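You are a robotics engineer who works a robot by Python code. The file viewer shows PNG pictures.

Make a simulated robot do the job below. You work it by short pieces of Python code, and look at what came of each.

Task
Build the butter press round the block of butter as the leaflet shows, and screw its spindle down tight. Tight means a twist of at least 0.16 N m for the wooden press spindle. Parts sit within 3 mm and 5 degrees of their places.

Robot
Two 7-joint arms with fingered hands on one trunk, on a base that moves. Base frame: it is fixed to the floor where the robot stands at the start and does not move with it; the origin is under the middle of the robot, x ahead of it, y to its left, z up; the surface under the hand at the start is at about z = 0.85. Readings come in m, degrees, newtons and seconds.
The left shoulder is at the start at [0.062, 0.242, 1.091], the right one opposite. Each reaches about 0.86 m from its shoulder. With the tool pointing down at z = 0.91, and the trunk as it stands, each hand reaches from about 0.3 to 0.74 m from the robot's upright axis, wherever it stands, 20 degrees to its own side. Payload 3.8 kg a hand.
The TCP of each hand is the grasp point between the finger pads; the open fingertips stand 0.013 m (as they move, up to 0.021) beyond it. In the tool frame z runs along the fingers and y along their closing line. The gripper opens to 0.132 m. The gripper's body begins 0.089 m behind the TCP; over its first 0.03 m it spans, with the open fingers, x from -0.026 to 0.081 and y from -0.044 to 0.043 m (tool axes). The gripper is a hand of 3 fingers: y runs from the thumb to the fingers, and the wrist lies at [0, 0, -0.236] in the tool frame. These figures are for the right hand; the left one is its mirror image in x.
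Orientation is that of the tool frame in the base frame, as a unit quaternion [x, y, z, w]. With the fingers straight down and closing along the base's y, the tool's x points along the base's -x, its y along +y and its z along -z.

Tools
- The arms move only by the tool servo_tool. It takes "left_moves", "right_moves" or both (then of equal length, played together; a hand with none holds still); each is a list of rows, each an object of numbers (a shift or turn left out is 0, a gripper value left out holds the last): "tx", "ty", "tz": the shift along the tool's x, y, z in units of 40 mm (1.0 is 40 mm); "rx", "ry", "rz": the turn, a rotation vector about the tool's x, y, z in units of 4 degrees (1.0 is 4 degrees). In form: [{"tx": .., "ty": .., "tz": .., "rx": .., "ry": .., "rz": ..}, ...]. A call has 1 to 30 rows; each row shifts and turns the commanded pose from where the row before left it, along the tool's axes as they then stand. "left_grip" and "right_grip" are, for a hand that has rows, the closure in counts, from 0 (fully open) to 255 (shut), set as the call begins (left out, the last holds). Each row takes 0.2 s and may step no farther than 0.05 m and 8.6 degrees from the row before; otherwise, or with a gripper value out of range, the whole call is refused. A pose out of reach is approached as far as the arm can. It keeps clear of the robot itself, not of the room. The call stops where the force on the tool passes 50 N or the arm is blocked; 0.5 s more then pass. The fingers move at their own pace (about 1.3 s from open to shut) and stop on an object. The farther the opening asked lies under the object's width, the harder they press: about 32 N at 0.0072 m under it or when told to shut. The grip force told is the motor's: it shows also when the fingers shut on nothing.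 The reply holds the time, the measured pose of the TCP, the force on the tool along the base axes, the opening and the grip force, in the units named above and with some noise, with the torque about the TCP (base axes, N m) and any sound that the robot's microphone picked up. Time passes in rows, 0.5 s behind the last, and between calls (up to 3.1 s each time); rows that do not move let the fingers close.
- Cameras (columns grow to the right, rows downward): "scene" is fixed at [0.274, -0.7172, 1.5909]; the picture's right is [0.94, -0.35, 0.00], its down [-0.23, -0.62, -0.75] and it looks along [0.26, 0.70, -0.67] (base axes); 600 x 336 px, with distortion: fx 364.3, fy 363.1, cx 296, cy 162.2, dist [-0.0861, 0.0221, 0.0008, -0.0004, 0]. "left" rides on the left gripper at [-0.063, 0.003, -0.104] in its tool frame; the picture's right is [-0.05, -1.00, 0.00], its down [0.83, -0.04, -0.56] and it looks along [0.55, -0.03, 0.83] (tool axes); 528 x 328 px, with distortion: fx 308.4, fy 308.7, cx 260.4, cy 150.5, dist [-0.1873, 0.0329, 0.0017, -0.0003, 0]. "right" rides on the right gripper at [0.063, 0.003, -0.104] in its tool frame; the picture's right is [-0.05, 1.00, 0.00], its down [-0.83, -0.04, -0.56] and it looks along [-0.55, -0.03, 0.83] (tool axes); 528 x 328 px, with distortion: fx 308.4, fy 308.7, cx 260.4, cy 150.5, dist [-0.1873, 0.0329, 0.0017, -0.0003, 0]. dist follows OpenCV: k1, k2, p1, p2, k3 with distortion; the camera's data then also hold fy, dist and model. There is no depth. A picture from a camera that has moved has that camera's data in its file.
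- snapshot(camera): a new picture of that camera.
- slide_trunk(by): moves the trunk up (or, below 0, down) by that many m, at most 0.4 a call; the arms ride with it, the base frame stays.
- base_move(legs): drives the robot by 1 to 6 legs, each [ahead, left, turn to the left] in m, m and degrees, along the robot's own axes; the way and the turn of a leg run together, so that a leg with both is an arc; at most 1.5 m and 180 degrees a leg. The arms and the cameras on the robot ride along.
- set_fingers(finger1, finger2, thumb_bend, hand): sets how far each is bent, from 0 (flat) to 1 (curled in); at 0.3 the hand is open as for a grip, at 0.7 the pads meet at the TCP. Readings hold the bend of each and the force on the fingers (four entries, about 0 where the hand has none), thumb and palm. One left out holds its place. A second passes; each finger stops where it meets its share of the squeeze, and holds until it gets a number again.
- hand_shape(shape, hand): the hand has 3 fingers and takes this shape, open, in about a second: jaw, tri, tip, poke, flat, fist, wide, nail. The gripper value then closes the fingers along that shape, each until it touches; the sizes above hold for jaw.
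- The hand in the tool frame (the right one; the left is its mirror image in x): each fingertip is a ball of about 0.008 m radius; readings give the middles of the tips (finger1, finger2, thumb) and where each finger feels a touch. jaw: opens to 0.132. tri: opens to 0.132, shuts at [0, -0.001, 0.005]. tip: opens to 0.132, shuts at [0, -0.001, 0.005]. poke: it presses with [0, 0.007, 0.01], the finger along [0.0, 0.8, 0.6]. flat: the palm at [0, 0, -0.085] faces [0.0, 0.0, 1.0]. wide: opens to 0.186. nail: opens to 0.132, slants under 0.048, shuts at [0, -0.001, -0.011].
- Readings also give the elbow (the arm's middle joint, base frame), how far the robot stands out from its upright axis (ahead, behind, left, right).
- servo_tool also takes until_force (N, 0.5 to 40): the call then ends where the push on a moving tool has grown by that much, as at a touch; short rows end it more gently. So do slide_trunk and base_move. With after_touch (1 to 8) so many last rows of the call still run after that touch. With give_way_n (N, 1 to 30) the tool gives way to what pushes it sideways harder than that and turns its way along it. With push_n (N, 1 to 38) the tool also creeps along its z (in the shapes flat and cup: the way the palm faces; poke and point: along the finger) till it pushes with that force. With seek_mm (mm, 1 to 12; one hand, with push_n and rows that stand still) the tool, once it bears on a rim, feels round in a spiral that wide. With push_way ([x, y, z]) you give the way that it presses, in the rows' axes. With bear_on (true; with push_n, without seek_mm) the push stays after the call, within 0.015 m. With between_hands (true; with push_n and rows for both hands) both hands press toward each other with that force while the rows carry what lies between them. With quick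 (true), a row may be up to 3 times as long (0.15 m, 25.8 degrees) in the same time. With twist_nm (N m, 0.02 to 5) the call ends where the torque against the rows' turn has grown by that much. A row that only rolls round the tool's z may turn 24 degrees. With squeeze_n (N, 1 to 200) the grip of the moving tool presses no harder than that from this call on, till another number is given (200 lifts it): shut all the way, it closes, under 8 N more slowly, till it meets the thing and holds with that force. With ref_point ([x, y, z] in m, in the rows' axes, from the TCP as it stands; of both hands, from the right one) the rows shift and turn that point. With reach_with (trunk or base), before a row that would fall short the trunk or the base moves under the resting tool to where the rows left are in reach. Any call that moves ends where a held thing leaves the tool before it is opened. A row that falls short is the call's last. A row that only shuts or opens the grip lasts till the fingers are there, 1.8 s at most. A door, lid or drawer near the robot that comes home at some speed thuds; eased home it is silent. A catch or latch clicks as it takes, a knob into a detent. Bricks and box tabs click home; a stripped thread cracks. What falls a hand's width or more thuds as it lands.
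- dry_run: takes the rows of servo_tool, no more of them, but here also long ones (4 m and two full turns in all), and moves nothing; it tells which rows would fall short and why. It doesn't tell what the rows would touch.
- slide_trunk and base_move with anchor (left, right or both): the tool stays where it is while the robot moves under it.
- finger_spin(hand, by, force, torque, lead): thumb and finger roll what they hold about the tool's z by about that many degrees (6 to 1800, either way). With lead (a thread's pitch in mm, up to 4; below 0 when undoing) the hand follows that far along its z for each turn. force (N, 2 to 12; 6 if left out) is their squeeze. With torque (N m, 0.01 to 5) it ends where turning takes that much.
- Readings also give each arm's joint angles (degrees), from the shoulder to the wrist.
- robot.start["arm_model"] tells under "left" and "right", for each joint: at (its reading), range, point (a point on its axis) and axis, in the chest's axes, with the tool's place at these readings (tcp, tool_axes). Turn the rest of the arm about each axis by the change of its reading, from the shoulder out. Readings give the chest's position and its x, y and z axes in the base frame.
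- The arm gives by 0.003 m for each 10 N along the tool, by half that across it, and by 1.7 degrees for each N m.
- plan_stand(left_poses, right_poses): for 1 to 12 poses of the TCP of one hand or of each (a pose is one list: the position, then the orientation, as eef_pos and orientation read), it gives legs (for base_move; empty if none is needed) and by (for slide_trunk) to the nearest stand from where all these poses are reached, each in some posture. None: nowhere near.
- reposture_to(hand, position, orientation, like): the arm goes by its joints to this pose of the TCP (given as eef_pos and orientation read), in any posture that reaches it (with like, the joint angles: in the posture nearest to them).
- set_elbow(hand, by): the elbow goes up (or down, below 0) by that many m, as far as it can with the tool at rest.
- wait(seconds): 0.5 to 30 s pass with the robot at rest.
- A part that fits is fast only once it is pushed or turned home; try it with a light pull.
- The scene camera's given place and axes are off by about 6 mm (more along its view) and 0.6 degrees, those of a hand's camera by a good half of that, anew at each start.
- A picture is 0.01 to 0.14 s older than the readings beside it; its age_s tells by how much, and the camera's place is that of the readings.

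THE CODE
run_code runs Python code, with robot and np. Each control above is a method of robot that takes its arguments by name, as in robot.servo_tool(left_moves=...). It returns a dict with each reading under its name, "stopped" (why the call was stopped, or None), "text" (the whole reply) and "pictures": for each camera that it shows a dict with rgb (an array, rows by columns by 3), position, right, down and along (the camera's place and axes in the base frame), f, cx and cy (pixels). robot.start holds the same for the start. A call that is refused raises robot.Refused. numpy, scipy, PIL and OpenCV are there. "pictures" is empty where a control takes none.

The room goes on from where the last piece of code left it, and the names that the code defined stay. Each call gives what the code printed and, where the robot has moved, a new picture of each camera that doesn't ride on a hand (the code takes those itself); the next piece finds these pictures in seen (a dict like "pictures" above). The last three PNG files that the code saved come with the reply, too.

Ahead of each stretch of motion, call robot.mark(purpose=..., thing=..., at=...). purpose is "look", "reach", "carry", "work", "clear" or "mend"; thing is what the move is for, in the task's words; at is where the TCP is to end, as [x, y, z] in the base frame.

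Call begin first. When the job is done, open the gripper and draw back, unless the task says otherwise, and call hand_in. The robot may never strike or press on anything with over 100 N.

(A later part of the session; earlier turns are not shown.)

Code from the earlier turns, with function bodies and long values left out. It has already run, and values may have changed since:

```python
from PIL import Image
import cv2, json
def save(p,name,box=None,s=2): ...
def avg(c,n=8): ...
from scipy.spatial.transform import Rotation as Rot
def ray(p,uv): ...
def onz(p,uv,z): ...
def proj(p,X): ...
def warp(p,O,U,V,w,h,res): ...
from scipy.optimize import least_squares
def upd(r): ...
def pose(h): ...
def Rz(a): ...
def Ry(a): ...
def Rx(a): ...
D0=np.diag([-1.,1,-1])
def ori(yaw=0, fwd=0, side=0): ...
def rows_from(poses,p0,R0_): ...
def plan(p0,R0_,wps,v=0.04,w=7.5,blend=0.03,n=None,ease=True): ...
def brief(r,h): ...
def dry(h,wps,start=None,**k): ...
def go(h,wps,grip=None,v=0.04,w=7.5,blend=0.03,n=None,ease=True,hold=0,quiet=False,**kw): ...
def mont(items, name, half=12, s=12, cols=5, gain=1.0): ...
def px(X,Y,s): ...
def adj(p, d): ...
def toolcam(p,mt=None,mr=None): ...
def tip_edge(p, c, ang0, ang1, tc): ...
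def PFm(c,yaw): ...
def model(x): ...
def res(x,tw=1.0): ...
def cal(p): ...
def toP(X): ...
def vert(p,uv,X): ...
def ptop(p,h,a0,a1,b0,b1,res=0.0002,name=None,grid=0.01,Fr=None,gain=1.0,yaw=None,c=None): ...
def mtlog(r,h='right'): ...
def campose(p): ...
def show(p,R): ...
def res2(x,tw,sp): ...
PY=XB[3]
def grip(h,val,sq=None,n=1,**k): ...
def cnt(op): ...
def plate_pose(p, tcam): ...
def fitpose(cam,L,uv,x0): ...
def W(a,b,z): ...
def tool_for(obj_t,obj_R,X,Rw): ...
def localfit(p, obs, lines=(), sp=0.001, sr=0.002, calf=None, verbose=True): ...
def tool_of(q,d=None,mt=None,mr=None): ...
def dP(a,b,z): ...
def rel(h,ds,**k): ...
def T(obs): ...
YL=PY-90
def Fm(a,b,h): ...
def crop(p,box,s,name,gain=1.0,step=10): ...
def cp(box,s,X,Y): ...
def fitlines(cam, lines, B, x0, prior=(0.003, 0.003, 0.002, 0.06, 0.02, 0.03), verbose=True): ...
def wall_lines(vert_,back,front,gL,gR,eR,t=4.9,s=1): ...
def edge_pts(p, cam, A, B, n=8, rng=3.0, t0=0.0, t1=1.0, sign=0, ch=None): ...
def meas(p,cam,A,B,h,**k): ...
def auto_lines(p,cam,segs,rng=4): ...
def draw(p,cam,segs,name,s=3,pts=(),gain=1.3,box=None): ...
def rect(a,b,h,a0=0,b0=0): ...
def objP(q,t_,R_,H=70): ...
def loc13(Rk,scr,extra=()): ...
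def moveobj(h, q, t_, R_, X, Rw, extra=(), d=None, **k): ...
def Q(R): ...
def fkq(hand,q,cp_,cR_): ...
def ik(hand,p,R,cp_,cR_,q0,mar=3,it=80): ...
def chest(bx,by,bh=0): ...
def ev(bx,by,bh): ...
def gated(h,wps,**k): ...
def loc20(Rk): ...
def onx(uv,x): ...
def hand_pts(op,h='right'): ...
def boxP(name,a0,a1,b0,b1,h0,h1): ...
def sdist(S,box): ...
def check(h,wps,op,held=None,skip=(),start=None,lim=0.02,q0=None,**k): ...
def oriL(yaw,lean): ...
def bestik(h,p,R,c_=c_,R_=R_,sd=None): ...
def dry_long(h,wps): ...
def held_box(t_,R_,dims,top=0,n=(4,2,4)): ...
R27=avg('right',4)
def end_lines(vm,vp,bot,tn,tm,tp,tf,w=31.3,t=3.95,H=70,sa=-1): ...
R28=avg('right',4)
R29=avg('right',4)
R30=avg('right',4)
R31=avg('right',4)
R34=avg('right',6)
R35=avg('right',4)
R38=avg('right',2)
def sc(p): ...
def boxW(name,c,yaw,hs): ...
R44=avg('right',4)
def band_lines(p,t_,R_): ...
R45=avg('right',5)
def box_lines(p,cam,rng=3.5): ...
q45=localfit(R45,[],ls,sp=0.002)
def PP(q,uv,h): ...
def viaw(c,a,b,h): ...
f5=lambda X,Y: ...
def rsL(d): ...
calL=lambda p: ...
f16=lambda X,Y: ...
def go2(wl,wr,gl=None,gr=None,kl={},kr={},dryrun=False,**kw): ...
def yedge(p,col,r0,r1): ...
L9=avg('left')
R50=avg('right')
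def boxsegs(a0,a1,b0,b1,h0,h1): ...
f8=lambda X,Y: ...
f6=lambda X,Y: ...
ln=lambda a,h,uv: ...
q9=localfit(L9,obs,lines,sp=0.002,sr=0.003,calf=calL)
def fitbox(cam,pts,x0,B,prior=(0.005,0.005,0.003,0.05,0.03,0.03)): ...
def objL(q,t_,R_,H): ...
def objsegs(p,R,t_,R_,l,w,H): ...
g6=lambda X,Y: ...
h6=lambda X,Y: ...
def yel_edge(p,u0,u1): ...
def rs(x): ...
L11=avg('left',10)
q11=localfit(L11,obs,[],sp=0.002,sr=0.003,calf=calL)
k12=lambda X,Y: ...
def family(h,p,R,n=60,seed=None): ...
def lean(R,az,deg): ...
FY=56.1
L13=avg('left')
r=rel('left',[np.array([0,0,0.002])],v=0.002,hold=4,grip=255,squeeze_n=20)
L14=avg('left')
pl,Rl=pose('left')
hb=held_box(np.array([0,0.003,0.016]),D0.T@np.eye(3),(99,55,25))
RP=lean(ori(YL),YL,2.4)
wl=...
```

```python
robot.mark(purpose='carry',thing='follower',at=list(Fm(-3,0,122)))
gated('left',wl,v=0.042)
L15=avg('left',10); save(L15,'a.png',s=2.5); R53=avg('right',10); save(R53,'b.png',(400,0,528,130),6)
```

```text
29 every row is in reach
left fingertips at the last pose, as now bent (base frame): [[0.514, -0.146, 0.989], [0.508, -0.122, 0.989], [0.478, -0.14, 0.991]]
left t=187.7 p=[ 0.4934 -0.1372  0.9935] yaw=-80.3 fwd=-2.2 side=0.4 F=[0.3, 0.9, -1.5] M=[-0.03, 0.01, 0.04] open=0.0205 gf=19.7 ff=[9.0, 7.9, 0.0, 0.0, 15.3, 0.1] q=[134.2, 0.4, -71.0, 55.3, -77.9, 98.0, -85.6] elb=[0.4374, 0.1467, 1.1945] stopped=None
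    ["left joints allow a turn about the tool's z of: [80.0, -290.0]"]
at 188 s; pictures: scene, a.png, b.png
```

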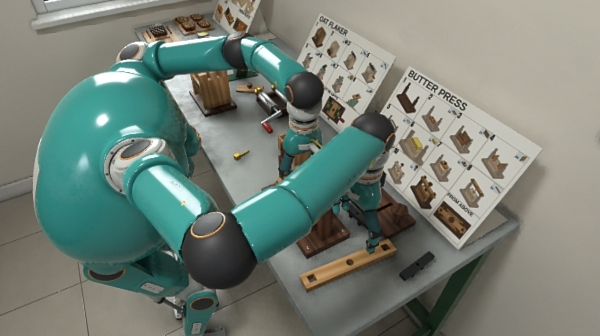

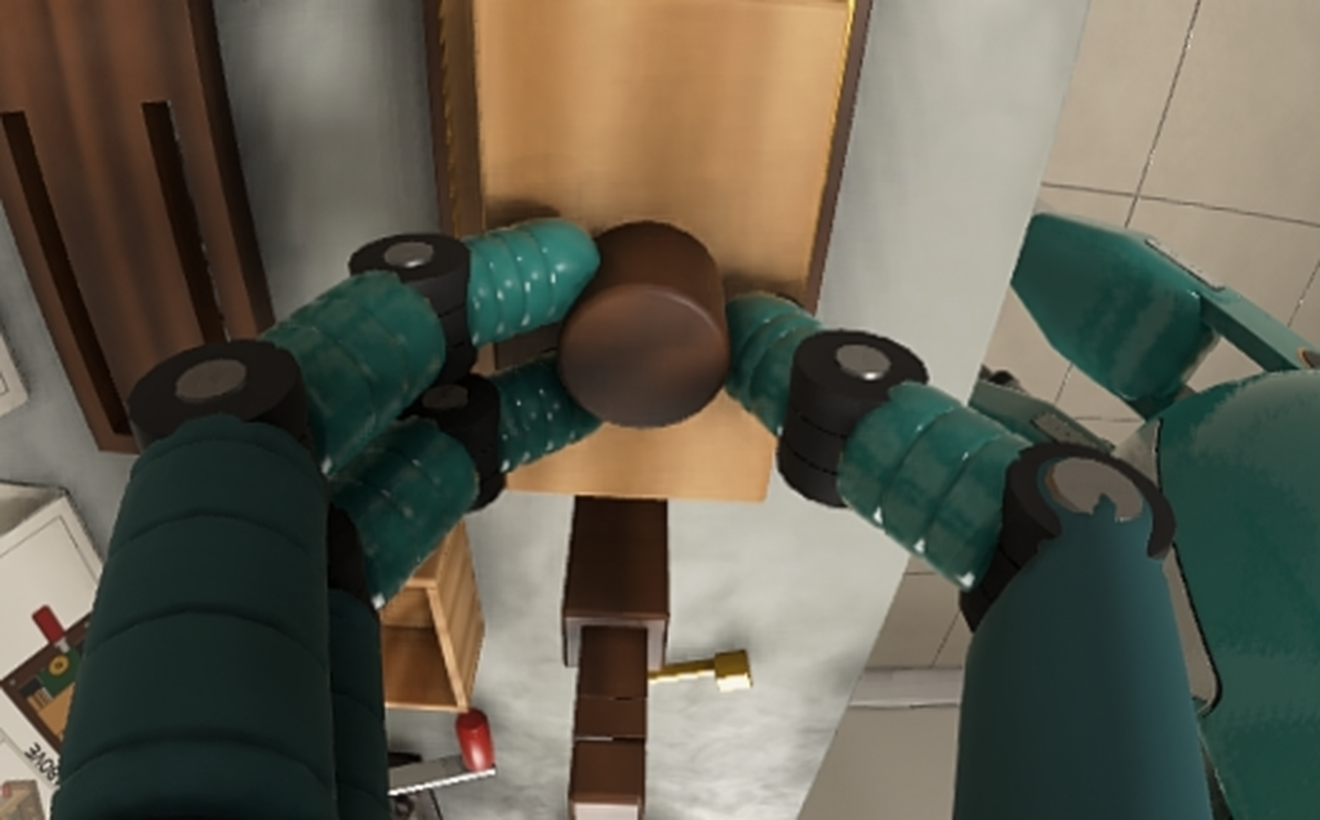

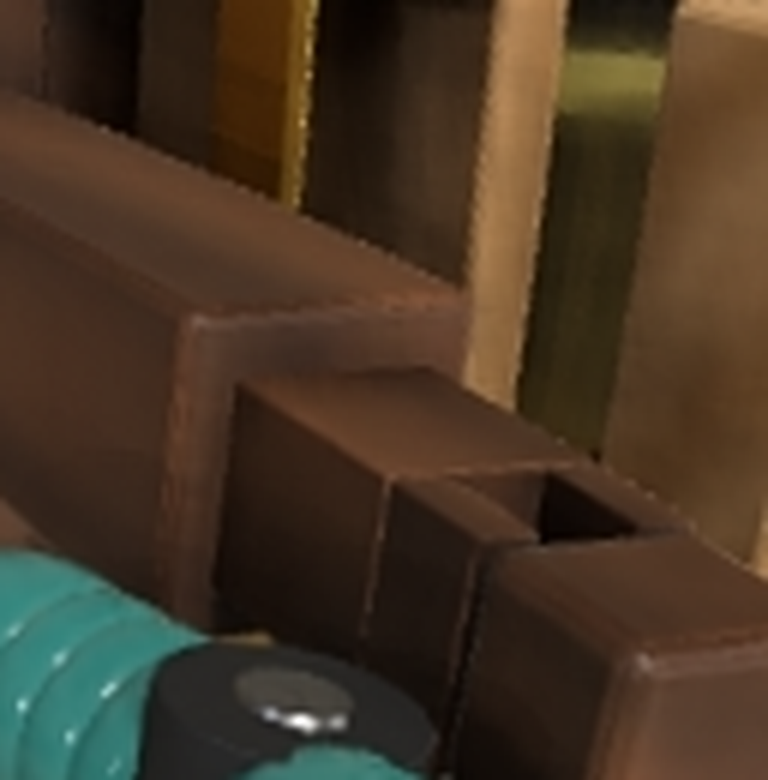

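```python
ims=[]
for p in (R27,R28,R29,R30,R31,R34,R35,R38,R44): ims.append(cv2.resize(p['rgb'],(528,328)))
Image.fromarray(np.vstack([np.hstack(ims[i*3:i*3+3]) for i in range(3)])).save('a.png')
```

```text
at 188 s; pictures: a.png
```

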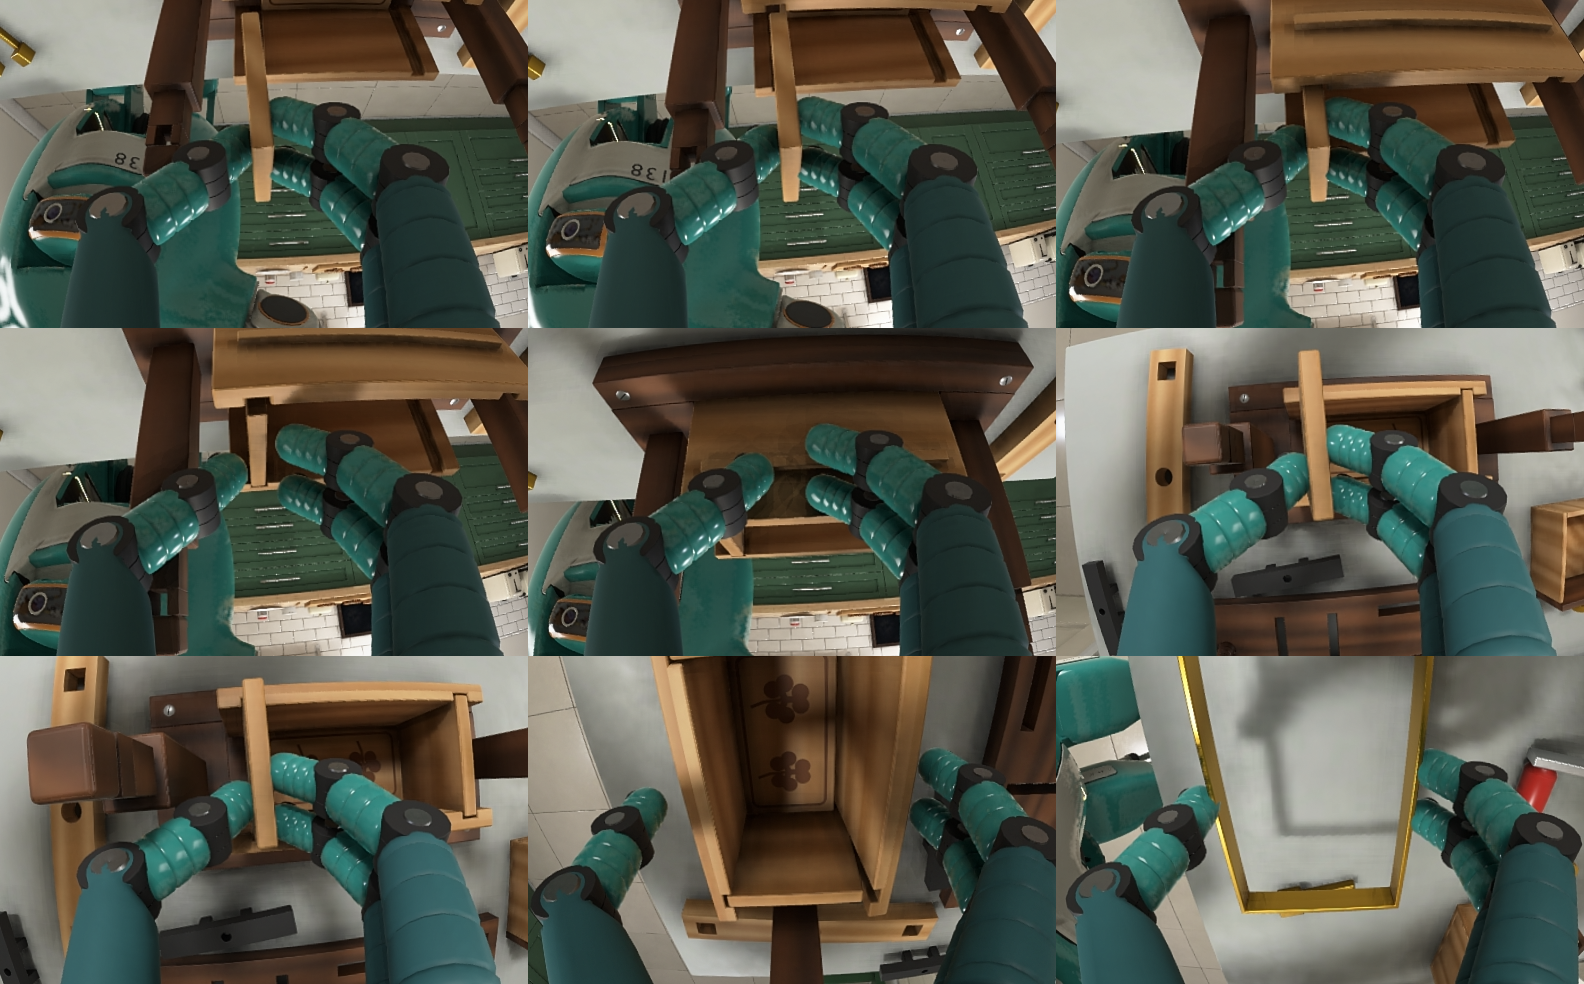

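```python
def zoom(p,box,s,name,gain=1.5):
    x0,y0,x1,y1=box; g=cv2.resize(p['rgb'][y0:y1,x0:x1],None,fx=s,fy=s,interpolation=cv2.INTER_CUBIC); g=np.clip(255*(g/255.)**(1/gain),0,255).astype(np.uint8)
    if name: Image.fromarray(g).save(name)
    return lambda X,Y:np.array((x0+(X+.5)/s-.5,y0+(Y+.5)/s-.5))
zA=zoom(L11,(175,185,335,328),7,'a.png')
zB=zoom(R45,(180,185,340,328),7,'b.png')
zC=zoom(L15,(205,195,320,328),7,'c.png')
```

```text
at 188 s; pictures: a.png, b.png, c.png
```

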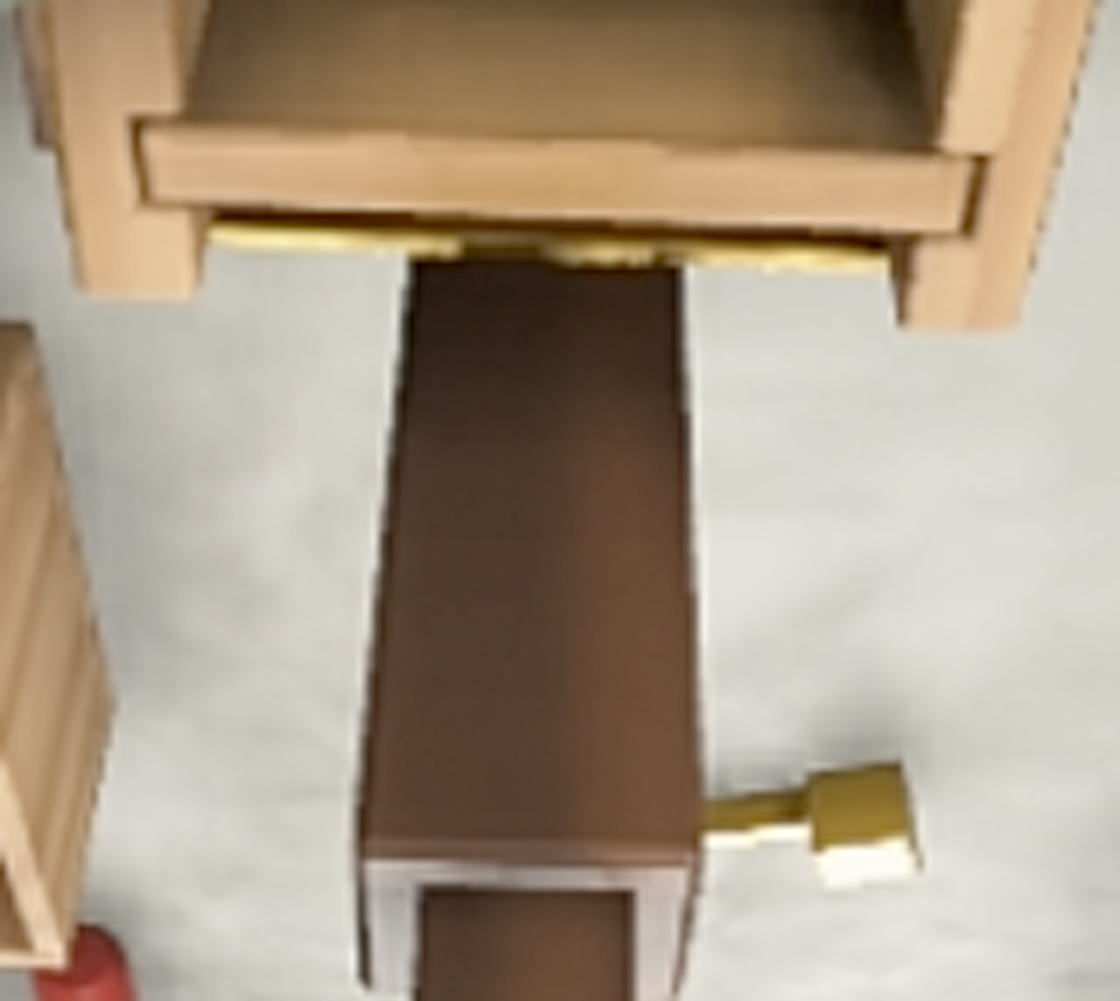

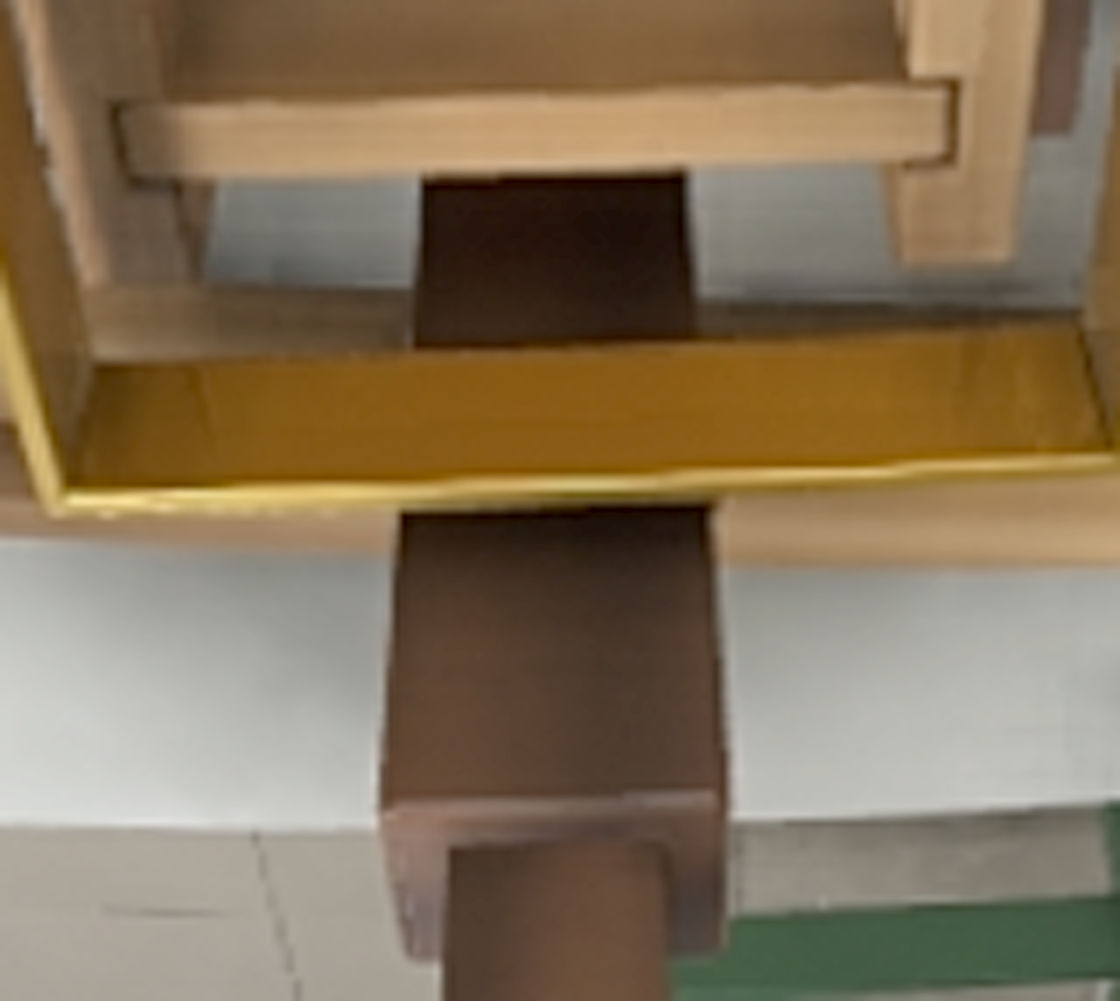

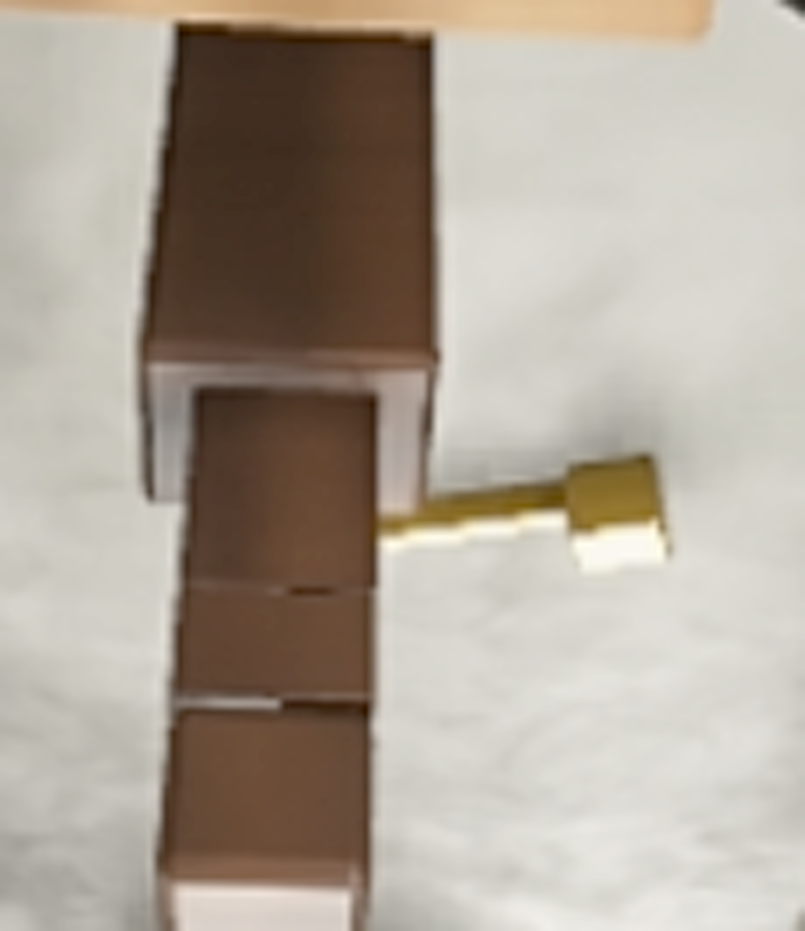

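```python
zD=zoom(L15,(160,0,360,100),6,'a.png',gain=1.2)
zE=zoom(L11,(150,0,385,100),5,'b.png',gain=1.2)
im=np.hstack([cv2.resize(p['rgb'][0:230,0:130],None,fx=4,fy=4,interpolation=cv2.INTER_CUBIC) for p in (L11,L15,L9)]); Image.fromarray(np.clip(255*(im/255.)**(1/1.5),0,255).astype(np.uint8)).save('c.png')
```

```text
at 188 s; pictures: a.png, b.png, c.png
```

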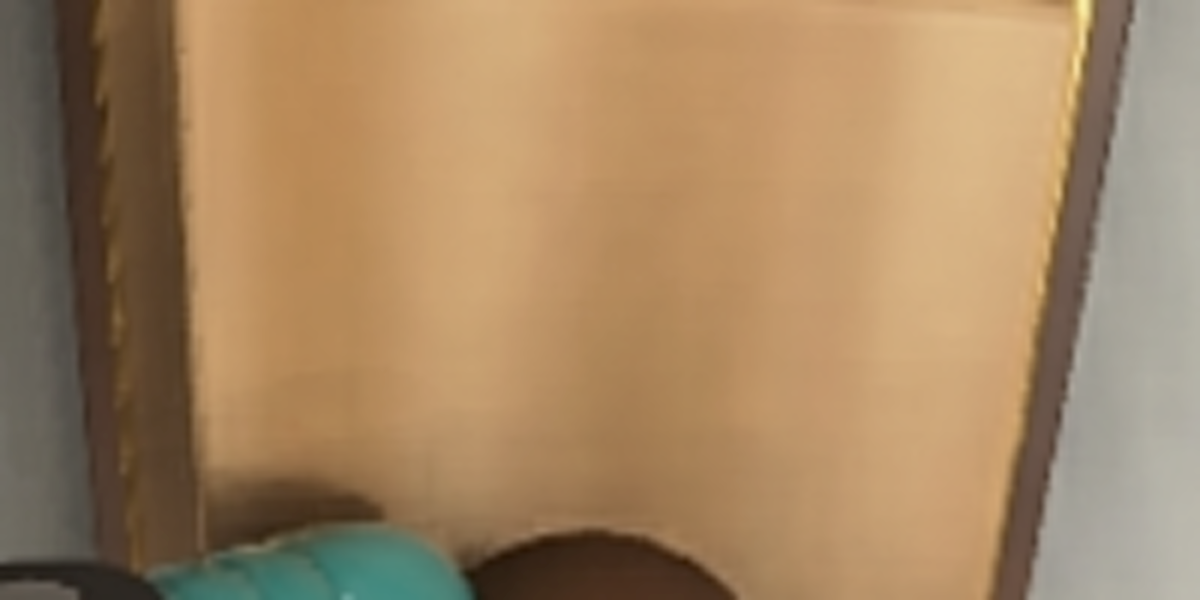

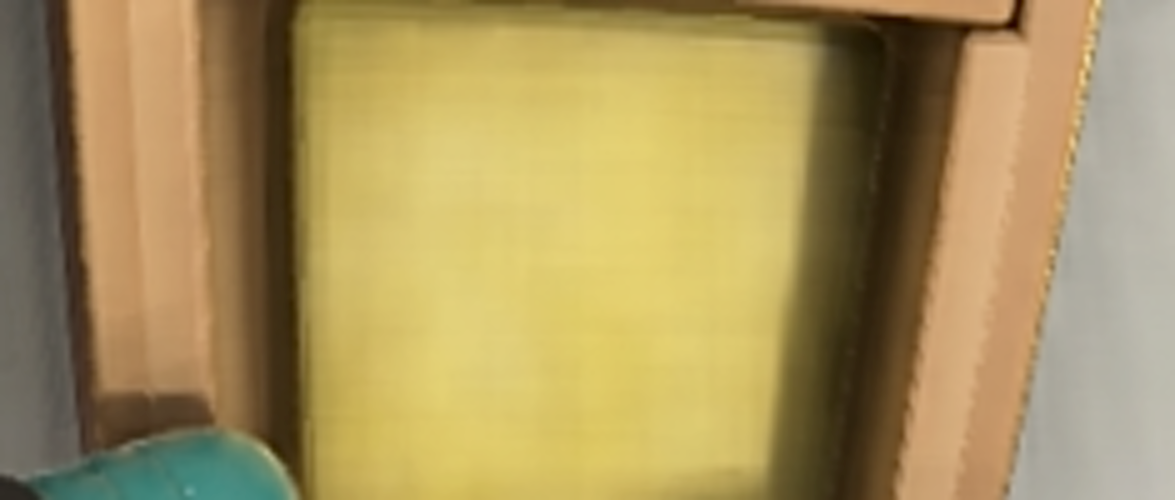

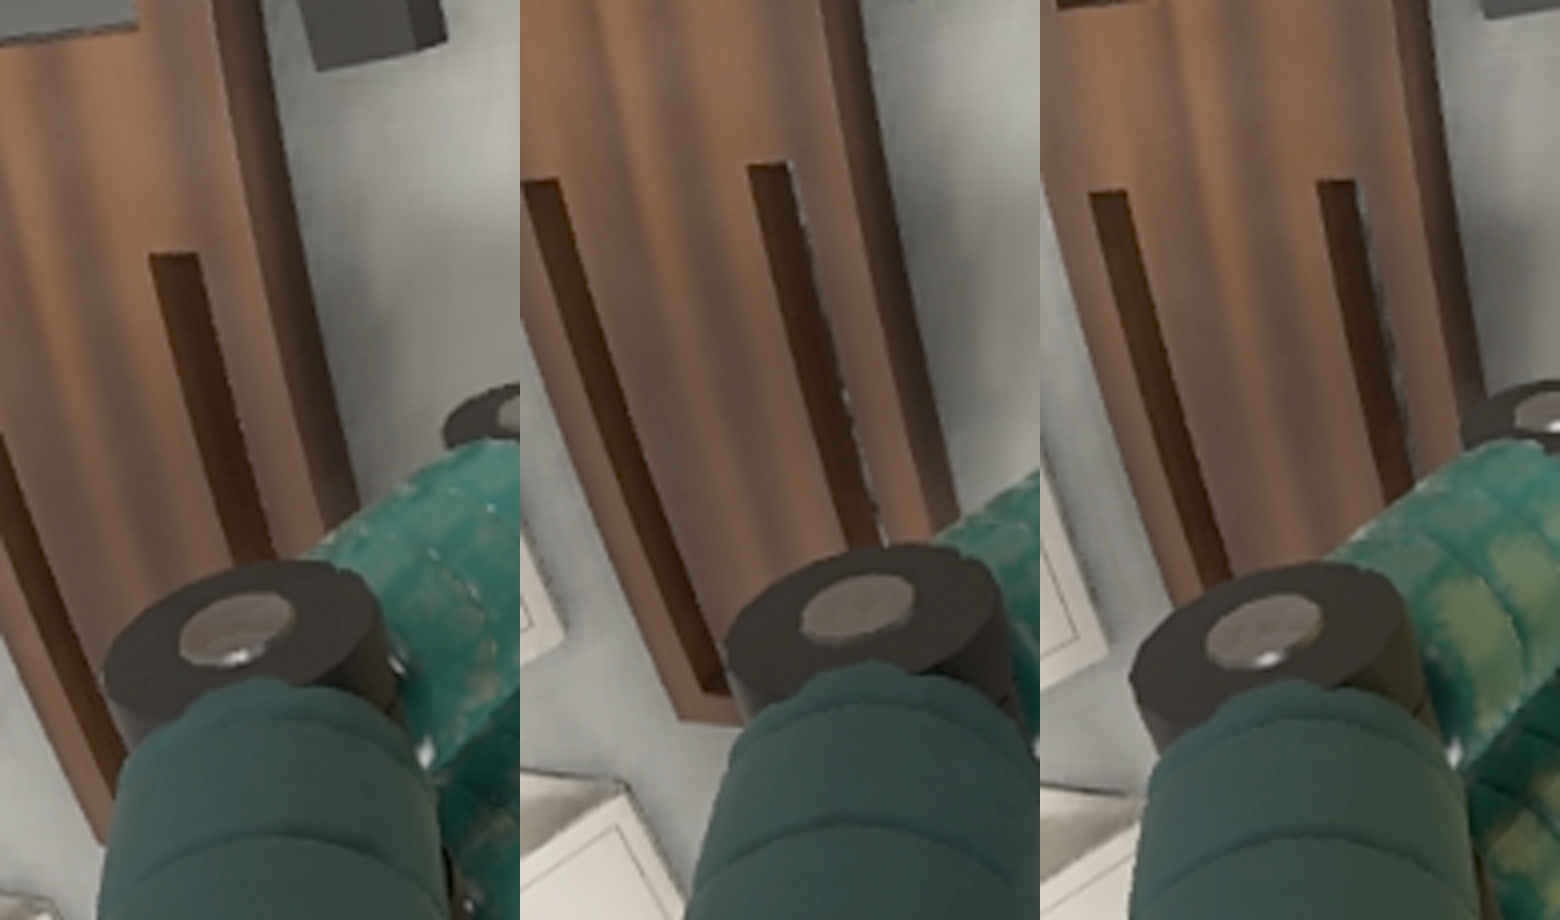

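```python
def bundle(P0,cams,obs,sp=0.002,sr=0.003,show=True):
    # P0: name->(value,sigma); cams: name->cam; obs: (cam, fn(P)->point or (A,B) in press mm, uv, sigma)
    ks=list(P0); x0=np.array([P0[k][0] for k in ks],float); sg=np.array([P0[k][1] for k in ks],float); cn=list(cams); sc_=np.r_[[sp]*3,[sr]*3]
    def unpack(x): return dict(zip(ks,x0+x[:len(ks)]*sg)),{c:adj(cams[c],x[len(ks)+6*i:len(ks)+6*i+6]*sc_) for i,c in enumerate(cn)}
    def one(P,C,o):
        c,fn,uv=o[:3]; X=np.array(fn(P),float); q=C[c]
        if X.ndim==1: return proj(q,Fm(*X))[0]-uv
        A,B=Fm(*X[0]),Fm(*X[1]); n=np.cross(A-q['position'],B-q['position']); n/=np.linalg.norm(n); return np.array([ray(q,uv)[0]@n*308])
    def rs(x):
        P,C=unpack(x); return np.r_[x,np.concatenate([one(P,C,o)/(o[3] if len(o)>3 else 0.5) for o in obs])]
    ff=least_squares(rs,np.zeros(len(ks)+6*len(cn)),loss='soft_l1',f_scale=1.5); P,C=unpack(ff.x)
    sd=np.sqrt(np.diag(np.linalg.inv(ff.jac.T@ff.jac)))[:len(ks)]*sg
    if show:
        print(', '.join(f'{k}={P[k]:.2f}±{s_:.2f}' for k,s_ in zip(ks,sd)))
        for c in cn: print(c,((C[c]['position']-cams[c]['position'])@Rz(PY)*1000).round(1),np.degrees(ff.x[len(ks)+6*cn.index(c)+3:][:3]*sr).round(2),' '.join(str(one(P,C,o).round(1)).replace(' ','') for o in obs if o[0]==c))
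    return P,C
G0=dict(pw=(12,1),pb=(96.6,1),hs=(108,2),tw=(7.8,1),h0=(126,3),h1=(135,3),ht=(151,3),hw=(4,1),hT=(69.7,0.3),ao=(37.8,0.3),ai=(28.1,0.3),bo=(69.3,0.3),eiL=(50.3,0.6),eiR=(50.3,0.6),et=(8,0.5),
  s1a=(130,20),s1b=(0,20),s2a=(120,20),s2b=(0,20),sh=(-6,5),pa=(-60,20),pbb=(290,20),ph=(-21,1.5),fa=(-500,200),fb=(500,200))
fl=toP(onz(q9,px(1133,223,2.5),0.0))*1000; G0['fa']=(fl[0],50); G0['fb']=(fl[1],50)
x=toP(onz(q9,f8(730,335),0.85))*1000; G0['pa']=(x[0],10); G0['pbb']=(x[1],10)
z4=lambda X,Y:np.array(px(X,Y,4)); z25=lambda X,Y:np.array(px(X,Y,2.5))
for k,u in (('s1',z4(149,255)),('s2',z4(198,253))):
    x=toP(onz(q11,u,0.866))*1000; G0[k+'a']=(x[0],10); G0[k+'b']=(x[1],10)
O=[]
def vline(fa,fb): return lambda P:[(fa(P),fb(P),0),(fa(P),fb(P),100)]
def post_obs(c,s,sil,base,l0=None,l1=None,tp=None):
    # s: +1 left post; each pair is (+a side, -a side)
    o=[]
    for sa,us in zip((1,-1),sil):
        o+=[(c,vline(lambda P,sa=sa:sa*P['pw'],lambda P:s*(P['pb']-P['pw']+1)),u) for u in us]
    for pr,hk,sg in ((base,'hs',.5),(l0,'h0',.6),(l1,'h1',.6),(tp,'ht',1.2)):
        if pr: o+=[(c,lambda P,sa=sa,hk=hk:(sa*P['tw'],s*(P['pb']-P['tw']),P[hk]),u,sg) for sa,u in zip((1,-1),pr)]
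    return o
def bl(a,h): return lambda P:[(a(P),-50,h(P)),(a(P),50,h(P))]
def al(b): return lambda P:[(-20,b(P),P['hT']),(20,b(P),P['hT'])]
hT=lambda P:P['hT']; zero=lambda P:0
def ends(c,s,fo,fi,ni,no): return [(c,lambda P,k=k,sa=sa:(sa*P[k],s*P['bo'],P['hT']),u) for k,sa,u in (('ao',1,fo),('ai',1,fi),('ai',-1,ni),('ao',-1,no))]
O+=ends('L11',1,zA(80,297),zA(193,301),zA(902,327),zA(1018,330))+post_obs('L11',1,([zA(408,270),zA(362,840)],[zA(683,270),zA(702,850)]),(zA(420,886),zA(636,894)))
O+=[('L11',al(lambda P:P['eiL']),u) for u in (zA(250,124),zA(850,150))]+[('L11',al(lambda P:P['eiL']+P['et']),u) for u in (zA(250,210),zA(850,232))]
O+=[('L11',al(lambda P:-P['eiR']),u) for u in (zE(780,5),zE(990,24))]
O+=[('L11',bl(lambda P:P['ai'],hT),u) for u in (zE(198,20),zE(211,370))]+[('L11',bl(lambda P:P['ao'],hT),u) for u in (zE(72,20),zE(93,370))]+[('L11',bl(lambda P:-P['ai'],hT),u) for u in (zE(963,50),zE(900,480))]
O+=[('L11',bl(lambda P:61.1,zero),u,1) for u in (zE(50,20),zE(79,420))]
O+=ends('R45',-1,zB(1012,262),zB(903,264),zB(192,285),zB(86,287))+post_obs('R45',-1,([zB(686,180),zB(730,790)],[zB(423,185),zB(384,790)]),(zB(667,842),zB(449,848)))
O+=[('R45',al(lambda P:-P['eiR']),u) for u in (zB(250,97),zB(850,84))]+[('R45',al(lambda P:-P['eiR']-P['et']),u) for u in (zB(250,181),zB(850,167))]
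O+=[('R45',(lambda P,A=toP(A)*1000,B=toP(B)*1000:[(np.sign(A[0])*P['ao' if abs(A[0])>33 else 'ai'],b,P['hT']) for b in (-50,50)]),u,0.8) for A,B,u in box_lines(R45,q45)[:22]]
O+=post_obs('L15',1,([zC(178,35),zC(144,345)],[zC(433,45),zC(437,355)]),(zC(195,387),zC(378,395)),(zC(184,585),zC(376,592)),(zC(175,700),zC(374,704)),(zC(160,870),zC(368,876)))
O+=[('L15',bl(lambda P:61.1,zero),u,1) for u in (zD(55,20),zD(95,540))]+[('L15',bl(lambda P:-61.1,zero),u,1) for u in (zD(1132,20),zD(1030,580))]
O+=post_obs('L9',1,([],[]),(f8(264,185),f8(470,192)),(f8(256,402),f8(474,412)),(f8(250,526),f8(476,536)),(f8(238,720),f8(479,728)))
O+=[('L9',bl(lambda P:61.1,zero),f6(128,40),1),('L9',bl(lambda P:-61.1,zero),f6(1165,30),1),('L9',bl(lambda P:-P['ai'],hT),f6(1015,10))]
for c,u1,u2,up,uf in (('L11',z4(149,255),z4(198,253),zA(903,762),z25(1146,232)),('L15',z4(229,165),z4(271,161),zC(655,455),z25(1139,193)),('L9',z4(278,182),z4(321,178),f8(730,335),z25(1133,223))):
    O+=[(c,lambda P:(P['s1a'],P['s1b'],P['sh']),u1),(c,lambda P:(P['s2a'],P['s2b'],P['sh']),u2),(c,lambda P:(P['pa'],P['pbb'],P['ph']),up),(c,lambda P:(P['fa'],P['fb'],-871.9),uf)]
O+=[('R45',lambda P:(P['s1a'],P['s1b'],P['sh']),z25(1193,160),0.8),('R45',lambda P:(P['s2a'],P['s2b'],P['sh']),z25(1163,156),0.8)]
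O+=[('R50',lambda P:(50,-107.8,0.6),g6(203,553)),('R50',lambda P:(61.1,-120.7,0),g6(104,640),1)]
O+=[('R50',lambda P,sb=sb,hk=hk:(-P['tw'],-P['pb']+sb*P['tw'],P[hk]),u,sg) for sb,hk,u,sg in ((-1,'hs',g6(690,382),.6),(1,'hs',g6(880,368),.6),(-1,'h0',g6(838,481),.6),(1,'h0',g6(1030,462),.6),(-1,'h1',g6(945,546),1),(1,'h1',g6(1143,533),.6),(-1,'ht',g6(1088,655),1.2))]
O+=[('R50',lambda P,sb=sb,hk=hk:(-P['tw'],-P['pb']+sb*P['hw'],P[hk]),u,1) for sb,hk,u in ((-1,'h0',g6(900,475)),(1,'h0',g6(998,468)),(-1,'h1',g6(990,542)),(1,'h1',g6(1092,536)))]
O+=[('R50',lambda P,sa=sa,sb=sb,hk=hk:(sa*P['pw'],-P['pb']+sb*P['pw'],P[hk] if hk else 0),u,1.2) for sa,sb,hk,u in ((-1,-1,0,g6(200,77)),(1,-1,0,g6(206,290)),(-1,-1,'hs',g6(637,316)),(-1,1,'hs',g6(925,295)))]
O+=[('R50',al(lambda P:-P['eiR']),u) for u in (g6(1018,20),g6(968,390))]+[('R50',al(lambda P:-P['eiR']-P['et']),u) for u in (g6(945,20),g6(918,270))]
CAMS=dict(L11=calL(L11),L15=calL(L15),L9=calL(L9),R45=cal(R45),R50=cal(R50))
GP,GC=bundle(G0,CAMS,O)
```

```text
pw=12.42±0.09, pb=96.76±0.33, hs=108.21±0.33, tw=7.69±0.07, h0=127.27±0.37, h1=137.43±0.37, ht=151.29±0.45, hw=3.77±0.25, hT=69.67±0.27, ao=37.64±0.14, ai=28.22±0.11, bo=69.32±0.22, eiL=49.91±0.30, eiR=49.71±0.24, et=8.37±0.23, s1a=158.64±1.05, s1b=-0.52±0.41, s2a=148.36±0.98, s2b=-0.66±0.40, sh=-4.96±1.23, pa=-68.40±0.72, pbb=286.53±2.44, ph=-21.31±1.46, fa=-799.34±2.64, fb=316.24±2.34
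L11 [ 1.5  3.  -0.2] [ 0.12  0.19 -0.24] [0.5-0.4] [0.90.] [-0.10.3] [-0.30.3] [0.8] [-0.3] [0.2] [0.1] [0.6-0.1] [-0.1-0.2] [0.4] [0.3] [-0.5] [-0.1] [-0.1] [0.1] [-0.6] [-0.2] [-0.5] [0.5] [0.3] [-0.8] [-0.2] [0.5] [0.1-0.1] [-0.4-0.3] [-0.20.4] [0.-0.2]
L15 [ 0.8  2.1 -0.8] [-0.04 -0.   -0.27] [0.1] [-0.1] [0.2] [0.] [0.5-0.2] [0.2-0.3] [-0.4-0.3] [0.-0.1] [-0.5-0.] [0.0.6] [-0.50.4] [0.50.8] [0.] [0.6] [-0.5] [0.] [-0.30.1] [0.10.4] [-0.-0.2] [-0.0.1]
L9 [ 2.7  1.1 -1. ] [-0.03  0.07 -0.18] [0.50.1] [0.0.3] [-0.1-0.2] [0.-0.4] [-0.30.2] [0.0.] [-0.2-0.3] [0.-0.2] [0.1] [-0.3] [-0.1] [-0.1-0.2] [0.0.3] [0.3-0.1] [0.0.]
R45 [ 1.9  1.  -2.3] [-0.01 -0.26  0.16] [0.3-0.5] [-0.80.] [0.7-0.] [-0.4-0.1] [0.] [-0.6] [0.1] [-0.2] [-0.70.2] [0.20.] [-0.6] [0.2] [-0.2] [0.4] [-0.3] [-1.2] [-1.7] [-0.2] [-0.2] [-0.5] [-0.3] [-0.9] [0.1] [0.2] [2.1] [0.1] [-0.5] [-1.2] [-1.] [-1.2] [-1.3] [1.1] [0.8] [0.1] [1.8] [1.1] [-0.9-0.7] [-0.80.4]
R50 [1.3 1.5 0.7] [-0.06  0.05 -0.01] [0.30.2] [1.-0.2] [0.10.1] [-0.50.3] [0.4-0.1] [1.90.6] [-1.6-0.1] [0.1-0.8] [-0.4-0.4] [-1.0.2] [-1.0.2] [0.1-0.2] [0.1-0.6] [-1.5-0.4] [-2.-2.3] [-0.10.9] [2.61.4] [0.2] [0.] [-0.1] [-0.4]
at 188 s; pictures: none, as the robot has not moved
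```

```python
zF=zoom(R53,(480,0,528,110),9,'a.png',gain=1.5)
zG=zoom(L13,(190,0,360,215),4.5,'b.png',gain=1.2) if False else None
zG=zoom(L13,(190,0,360,30),7,'b.png',gain=1.0)
print(cv2.phaseCorrelate(R50['rgb'][:150,330:470].mean(2),R53['rgb'][:150,330:470].mean(2)))
```

```text
((0.006351886903672721, 0.012236678760970676), 0.9962978467147441)
at 188 s; pictures: a.png, b.png
```

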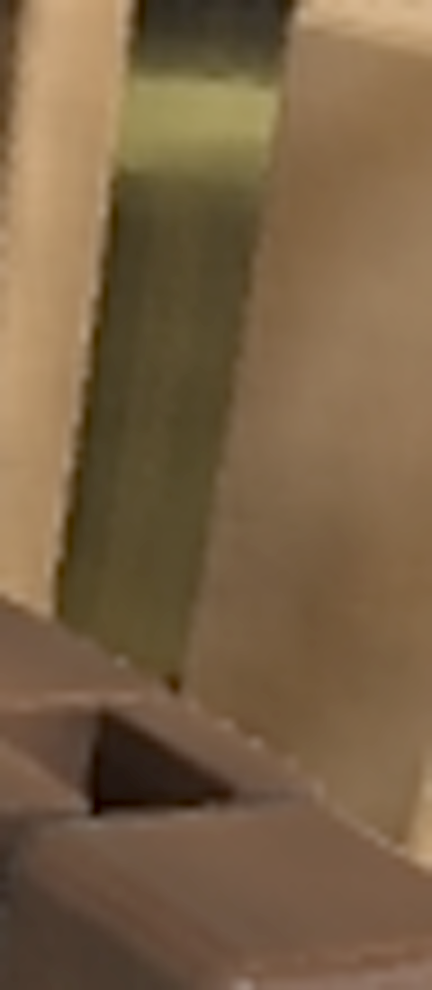

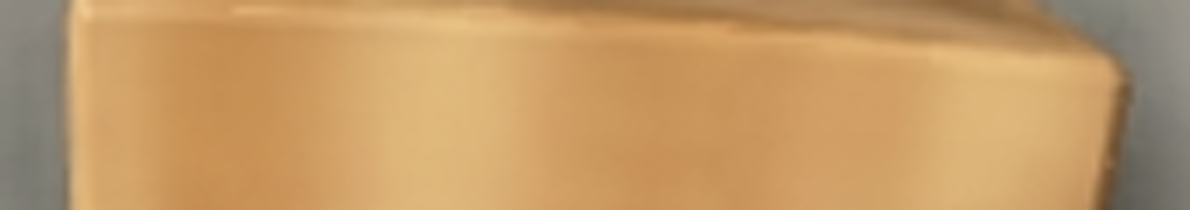

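```python
def FW(P,x,y,z,pre='F'):
    R=Rot.from_euler('ZYX',[P[pre+'y'],P[pre+'p'],P[pre+'r']],degrees=True).as_matrix(); return np.array([P[pre+'a'],P[pre+'b'],P[pre+'h']])+R@np.array([x,y,z])
def fl_(f1,f2): return lambda P:[FW(P,*f1(P)),FW(P,*f2(P))]
def folobs_left(c,k=None):
    o=[(c,fl_(lambda P:(P['W']/2,-40,-.5),lambda P:(P['W']/2,40,-.5)),u) for u in (zD(175,20),zD(188,280),zD(200,540))]
    o+=[(c,fl_(lambda P:(-P['W']/2,-40,-.5),lambda P:(-P['W']/2,40,-.5)),u) for u in (zD(1072,40),zD(1035,300),zD(992,585),zC(711,12))]
    o+=[(c,fl_(lambda P:(-20,-P['L']/2+.3,-.3),lambda P:(20,-P['L']/2+.3,-.3)),u,.8) for u in (zD(760,3),zD(1060,24))]
    o+=[(c,fl_(lambda P:(-20,P['L']/2-.3,-.3),lambda P:(20,P['L']/2-.3,-.3)),u) for u in (zC(60,15),zC(680,38))]
    return o
def folobs_right(c,bot,vertical,topo):
    o=[(c,fl_(lambda P:(-20,-P['L']/2+.3,-P['T']+.3),lambda P:(20,-P['L']/2+.3,-P['T']+.3)),u) for u in bot]
    o+=[(c,fl_(lambda P:(-P['W']/2+.3,-P['L']/2+.3,0),lambda P:(-P['W']/2+.3,-P['L']/2+.3,-20)),u,.8) for u in vertical]
    o+=[(c,fl_(lambda P:(-20,-P['L']/2+.3,-.3),lambda P:(20,-P['L']/2+.3,-.3)),u,.8) for u in topo]
    return o
G1=dict(G0); G1.update(Fa=(0,5),Fb=(0,5),Fh=(105,2),Fy=(0,2),Fp=(0,1),Fr=(0,1),W=(54.3,0.7),L=(98,1),T=(24,1.5))
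O1=O+folobs_left('L15')+folobs_right('R50',[zF(288,40),zF(183,670)],[zF(310,25),zF(425,60)],[zF(425,760),zF(408,850)])
GP,GC=bundle(G1,CAMS,O1)
print('foot',FW(GP,0,0,-GP['T']))
```

```text
pw=12.43±0.09, pb=96.74±0.32, hs=108.21±0.33, tw=7.71±0.07, h0=127.28±0.37, h1=137.48±0.36, ht=151.35±0.45, hw=3.79±0.25, hT=69.69±0.27, ao=37.64±0.14, ai=28.21±0.11, bo=69.30±0.22, eiL=49.90±0.30, eiR=49.69±0.23, et=8.36±0.23, s1a=158.74±1.05, s1b=-0.51±0.41, s2a=148.47±0.98, s2b=-0.66±0.40, sh=-5.05±1.23, pa=-68.56±0.72, pbb=286.57±2.45, ph=-21.35±1.46, fa=-799.76±2.66, fb=315.80±2.35, Fa=-2.95±0.21, Fb=0.42±0.71, Fh=104.16±0.73, Fy=0.32±0.23, Fp=-0.01±0.53, Fr=0.59±0.56, W=54.16±0.32, L=97.56±0.83, T=22.76±0.60
L11 [ 1.5  3.  -0.2] [ 0.14  0.2  -0.24] [0.4-0.4] [0.90.] [-0.10.3] [-0.30.3] [0.8] [-0.3] [0.2] [0.2] [0.6-0.1] [-0.1-0.2] [0.4] [0.3] [-0.5] [-0.1] [-0.1] [0.2] [-0.6] [-0.2] [-0.4] [0.5] [0.3] [-0.8] [-0.2] [0.5] [0.-0.1] [-0.5-0.3] [-0.10.4] [0.1-0.2]
L15 [ 1.   1.7 -0.7] [-0.07  0.05 -0.32] [0.2] [-0.1] [0.2] [0.] [0.5-0.2] [0.2-0.2] [-0.4-0.3] [0.1-0.1] [-0.50.] [0.10.7] [-0.40.5] [0.60.9] [0.2] [0.7] [-0.3] [0.] [-0.20.1] [0.20.4] [-0.1-0.3] [-0.10.1] [-0.3] [-0.2] [0.5] [0.3] [-0.1] [-0.7] [0.1] [-0.4] [0.1] [-0.1] [0.2]
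L9 [ 2.8  1.  -0.9] [-0.02  0.09 -0.19] [0.40.1] [0.10.3] [-0.2-0.3] [0.-0.4] [-0.40.2] [0.0.1] [-0.2-0.3] [0.1-0.2] [0.2] [-0.3] [-0.1] [-0.1-0.2] [0.0.3] [0.3-0.1] [0.0.]
R45 [ 1.8  1.  -2.3] [-0.01 -0.25  0.16] [0.3-0.5] [-0.80.] [0.70.] [-0.4-0.1] [0.1] [-0.5] [0.1] [-0.2] [-0.70.2] [0.20.] [-0.6] [0.2] [-0.2] [0.4] [-0.3] [-1.2] [-1.7] [-0.2] [-0.2] [-0.5] [-0.3] [-0.9] [0.1] [0.2] [2.1] [0.1] [-0.5] [-1.2] [-1.] [-1.2] [-1.3] [1.1] [0.8] [0.1] [1.8] [1.1] [-0.9-0.8] [-0.80.4]
R50 [1.1 1.1 1.1] [-0.06  0.12 -0.07] [0.40.2] [1.1-0.3] [0.20.1] [-0.50.4] [0.4-0.1] [1.80.6] [-1.6-0.1] [-0.-0.7] [-0.5-0.5] [-1.10.2] [-1.0.2] [0.1-0.2] [0.1-0.6] [-1.3-0.2] [-1.8-2.1] [0.11.] [2.61.6] [0.2] [-0.1] [-0.1] [-0.4] [-0.2] [0.1] [-0.2] [-0.8] [0.5] [0.]
foot [-2.94369324  0.65431107 81.40494913]
at 188 s; pictures: none, as the robot has not moved
```

```python
r=rel('left',[(dP(2.9,-0.5,-9.5),Rz(-0.3))],v=0.004,hold=1)
L16=avg('left',10); R54=avg('right',10)
zC2=zoom(L16,(205,195,320,328),7,'a.png'); zD2=zoom(L16,(160,0,360,100),6,'b.png',gain=1.2); zoom(R54,(480,0,528,110),9,'c.png',gain=1.5)
```

```text
left t=188.9 p=[ 0.498  -0.137   0.9831] yaw=-80.8 fwd=-2.2 side=0.3 F=[-0.5, -0.7, -1.8] M=[0.02, -0.01, -0.01] open=0.0205 gf=19.7 ff=[9.0, 8.0, 0.1, 0.1, 15.3, 0.0] q=[133.3, 0.3, -71.5, 55.2, -78.5, 97.3, -86.4] elb=[0.4417, 0.1467, 1.1858] stopped=None
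    ["left joints allow a turn about the tool's z of: [80.0, -290.0]"]
at 189 s; pictures: scene, a.png, b.png, c.png
```

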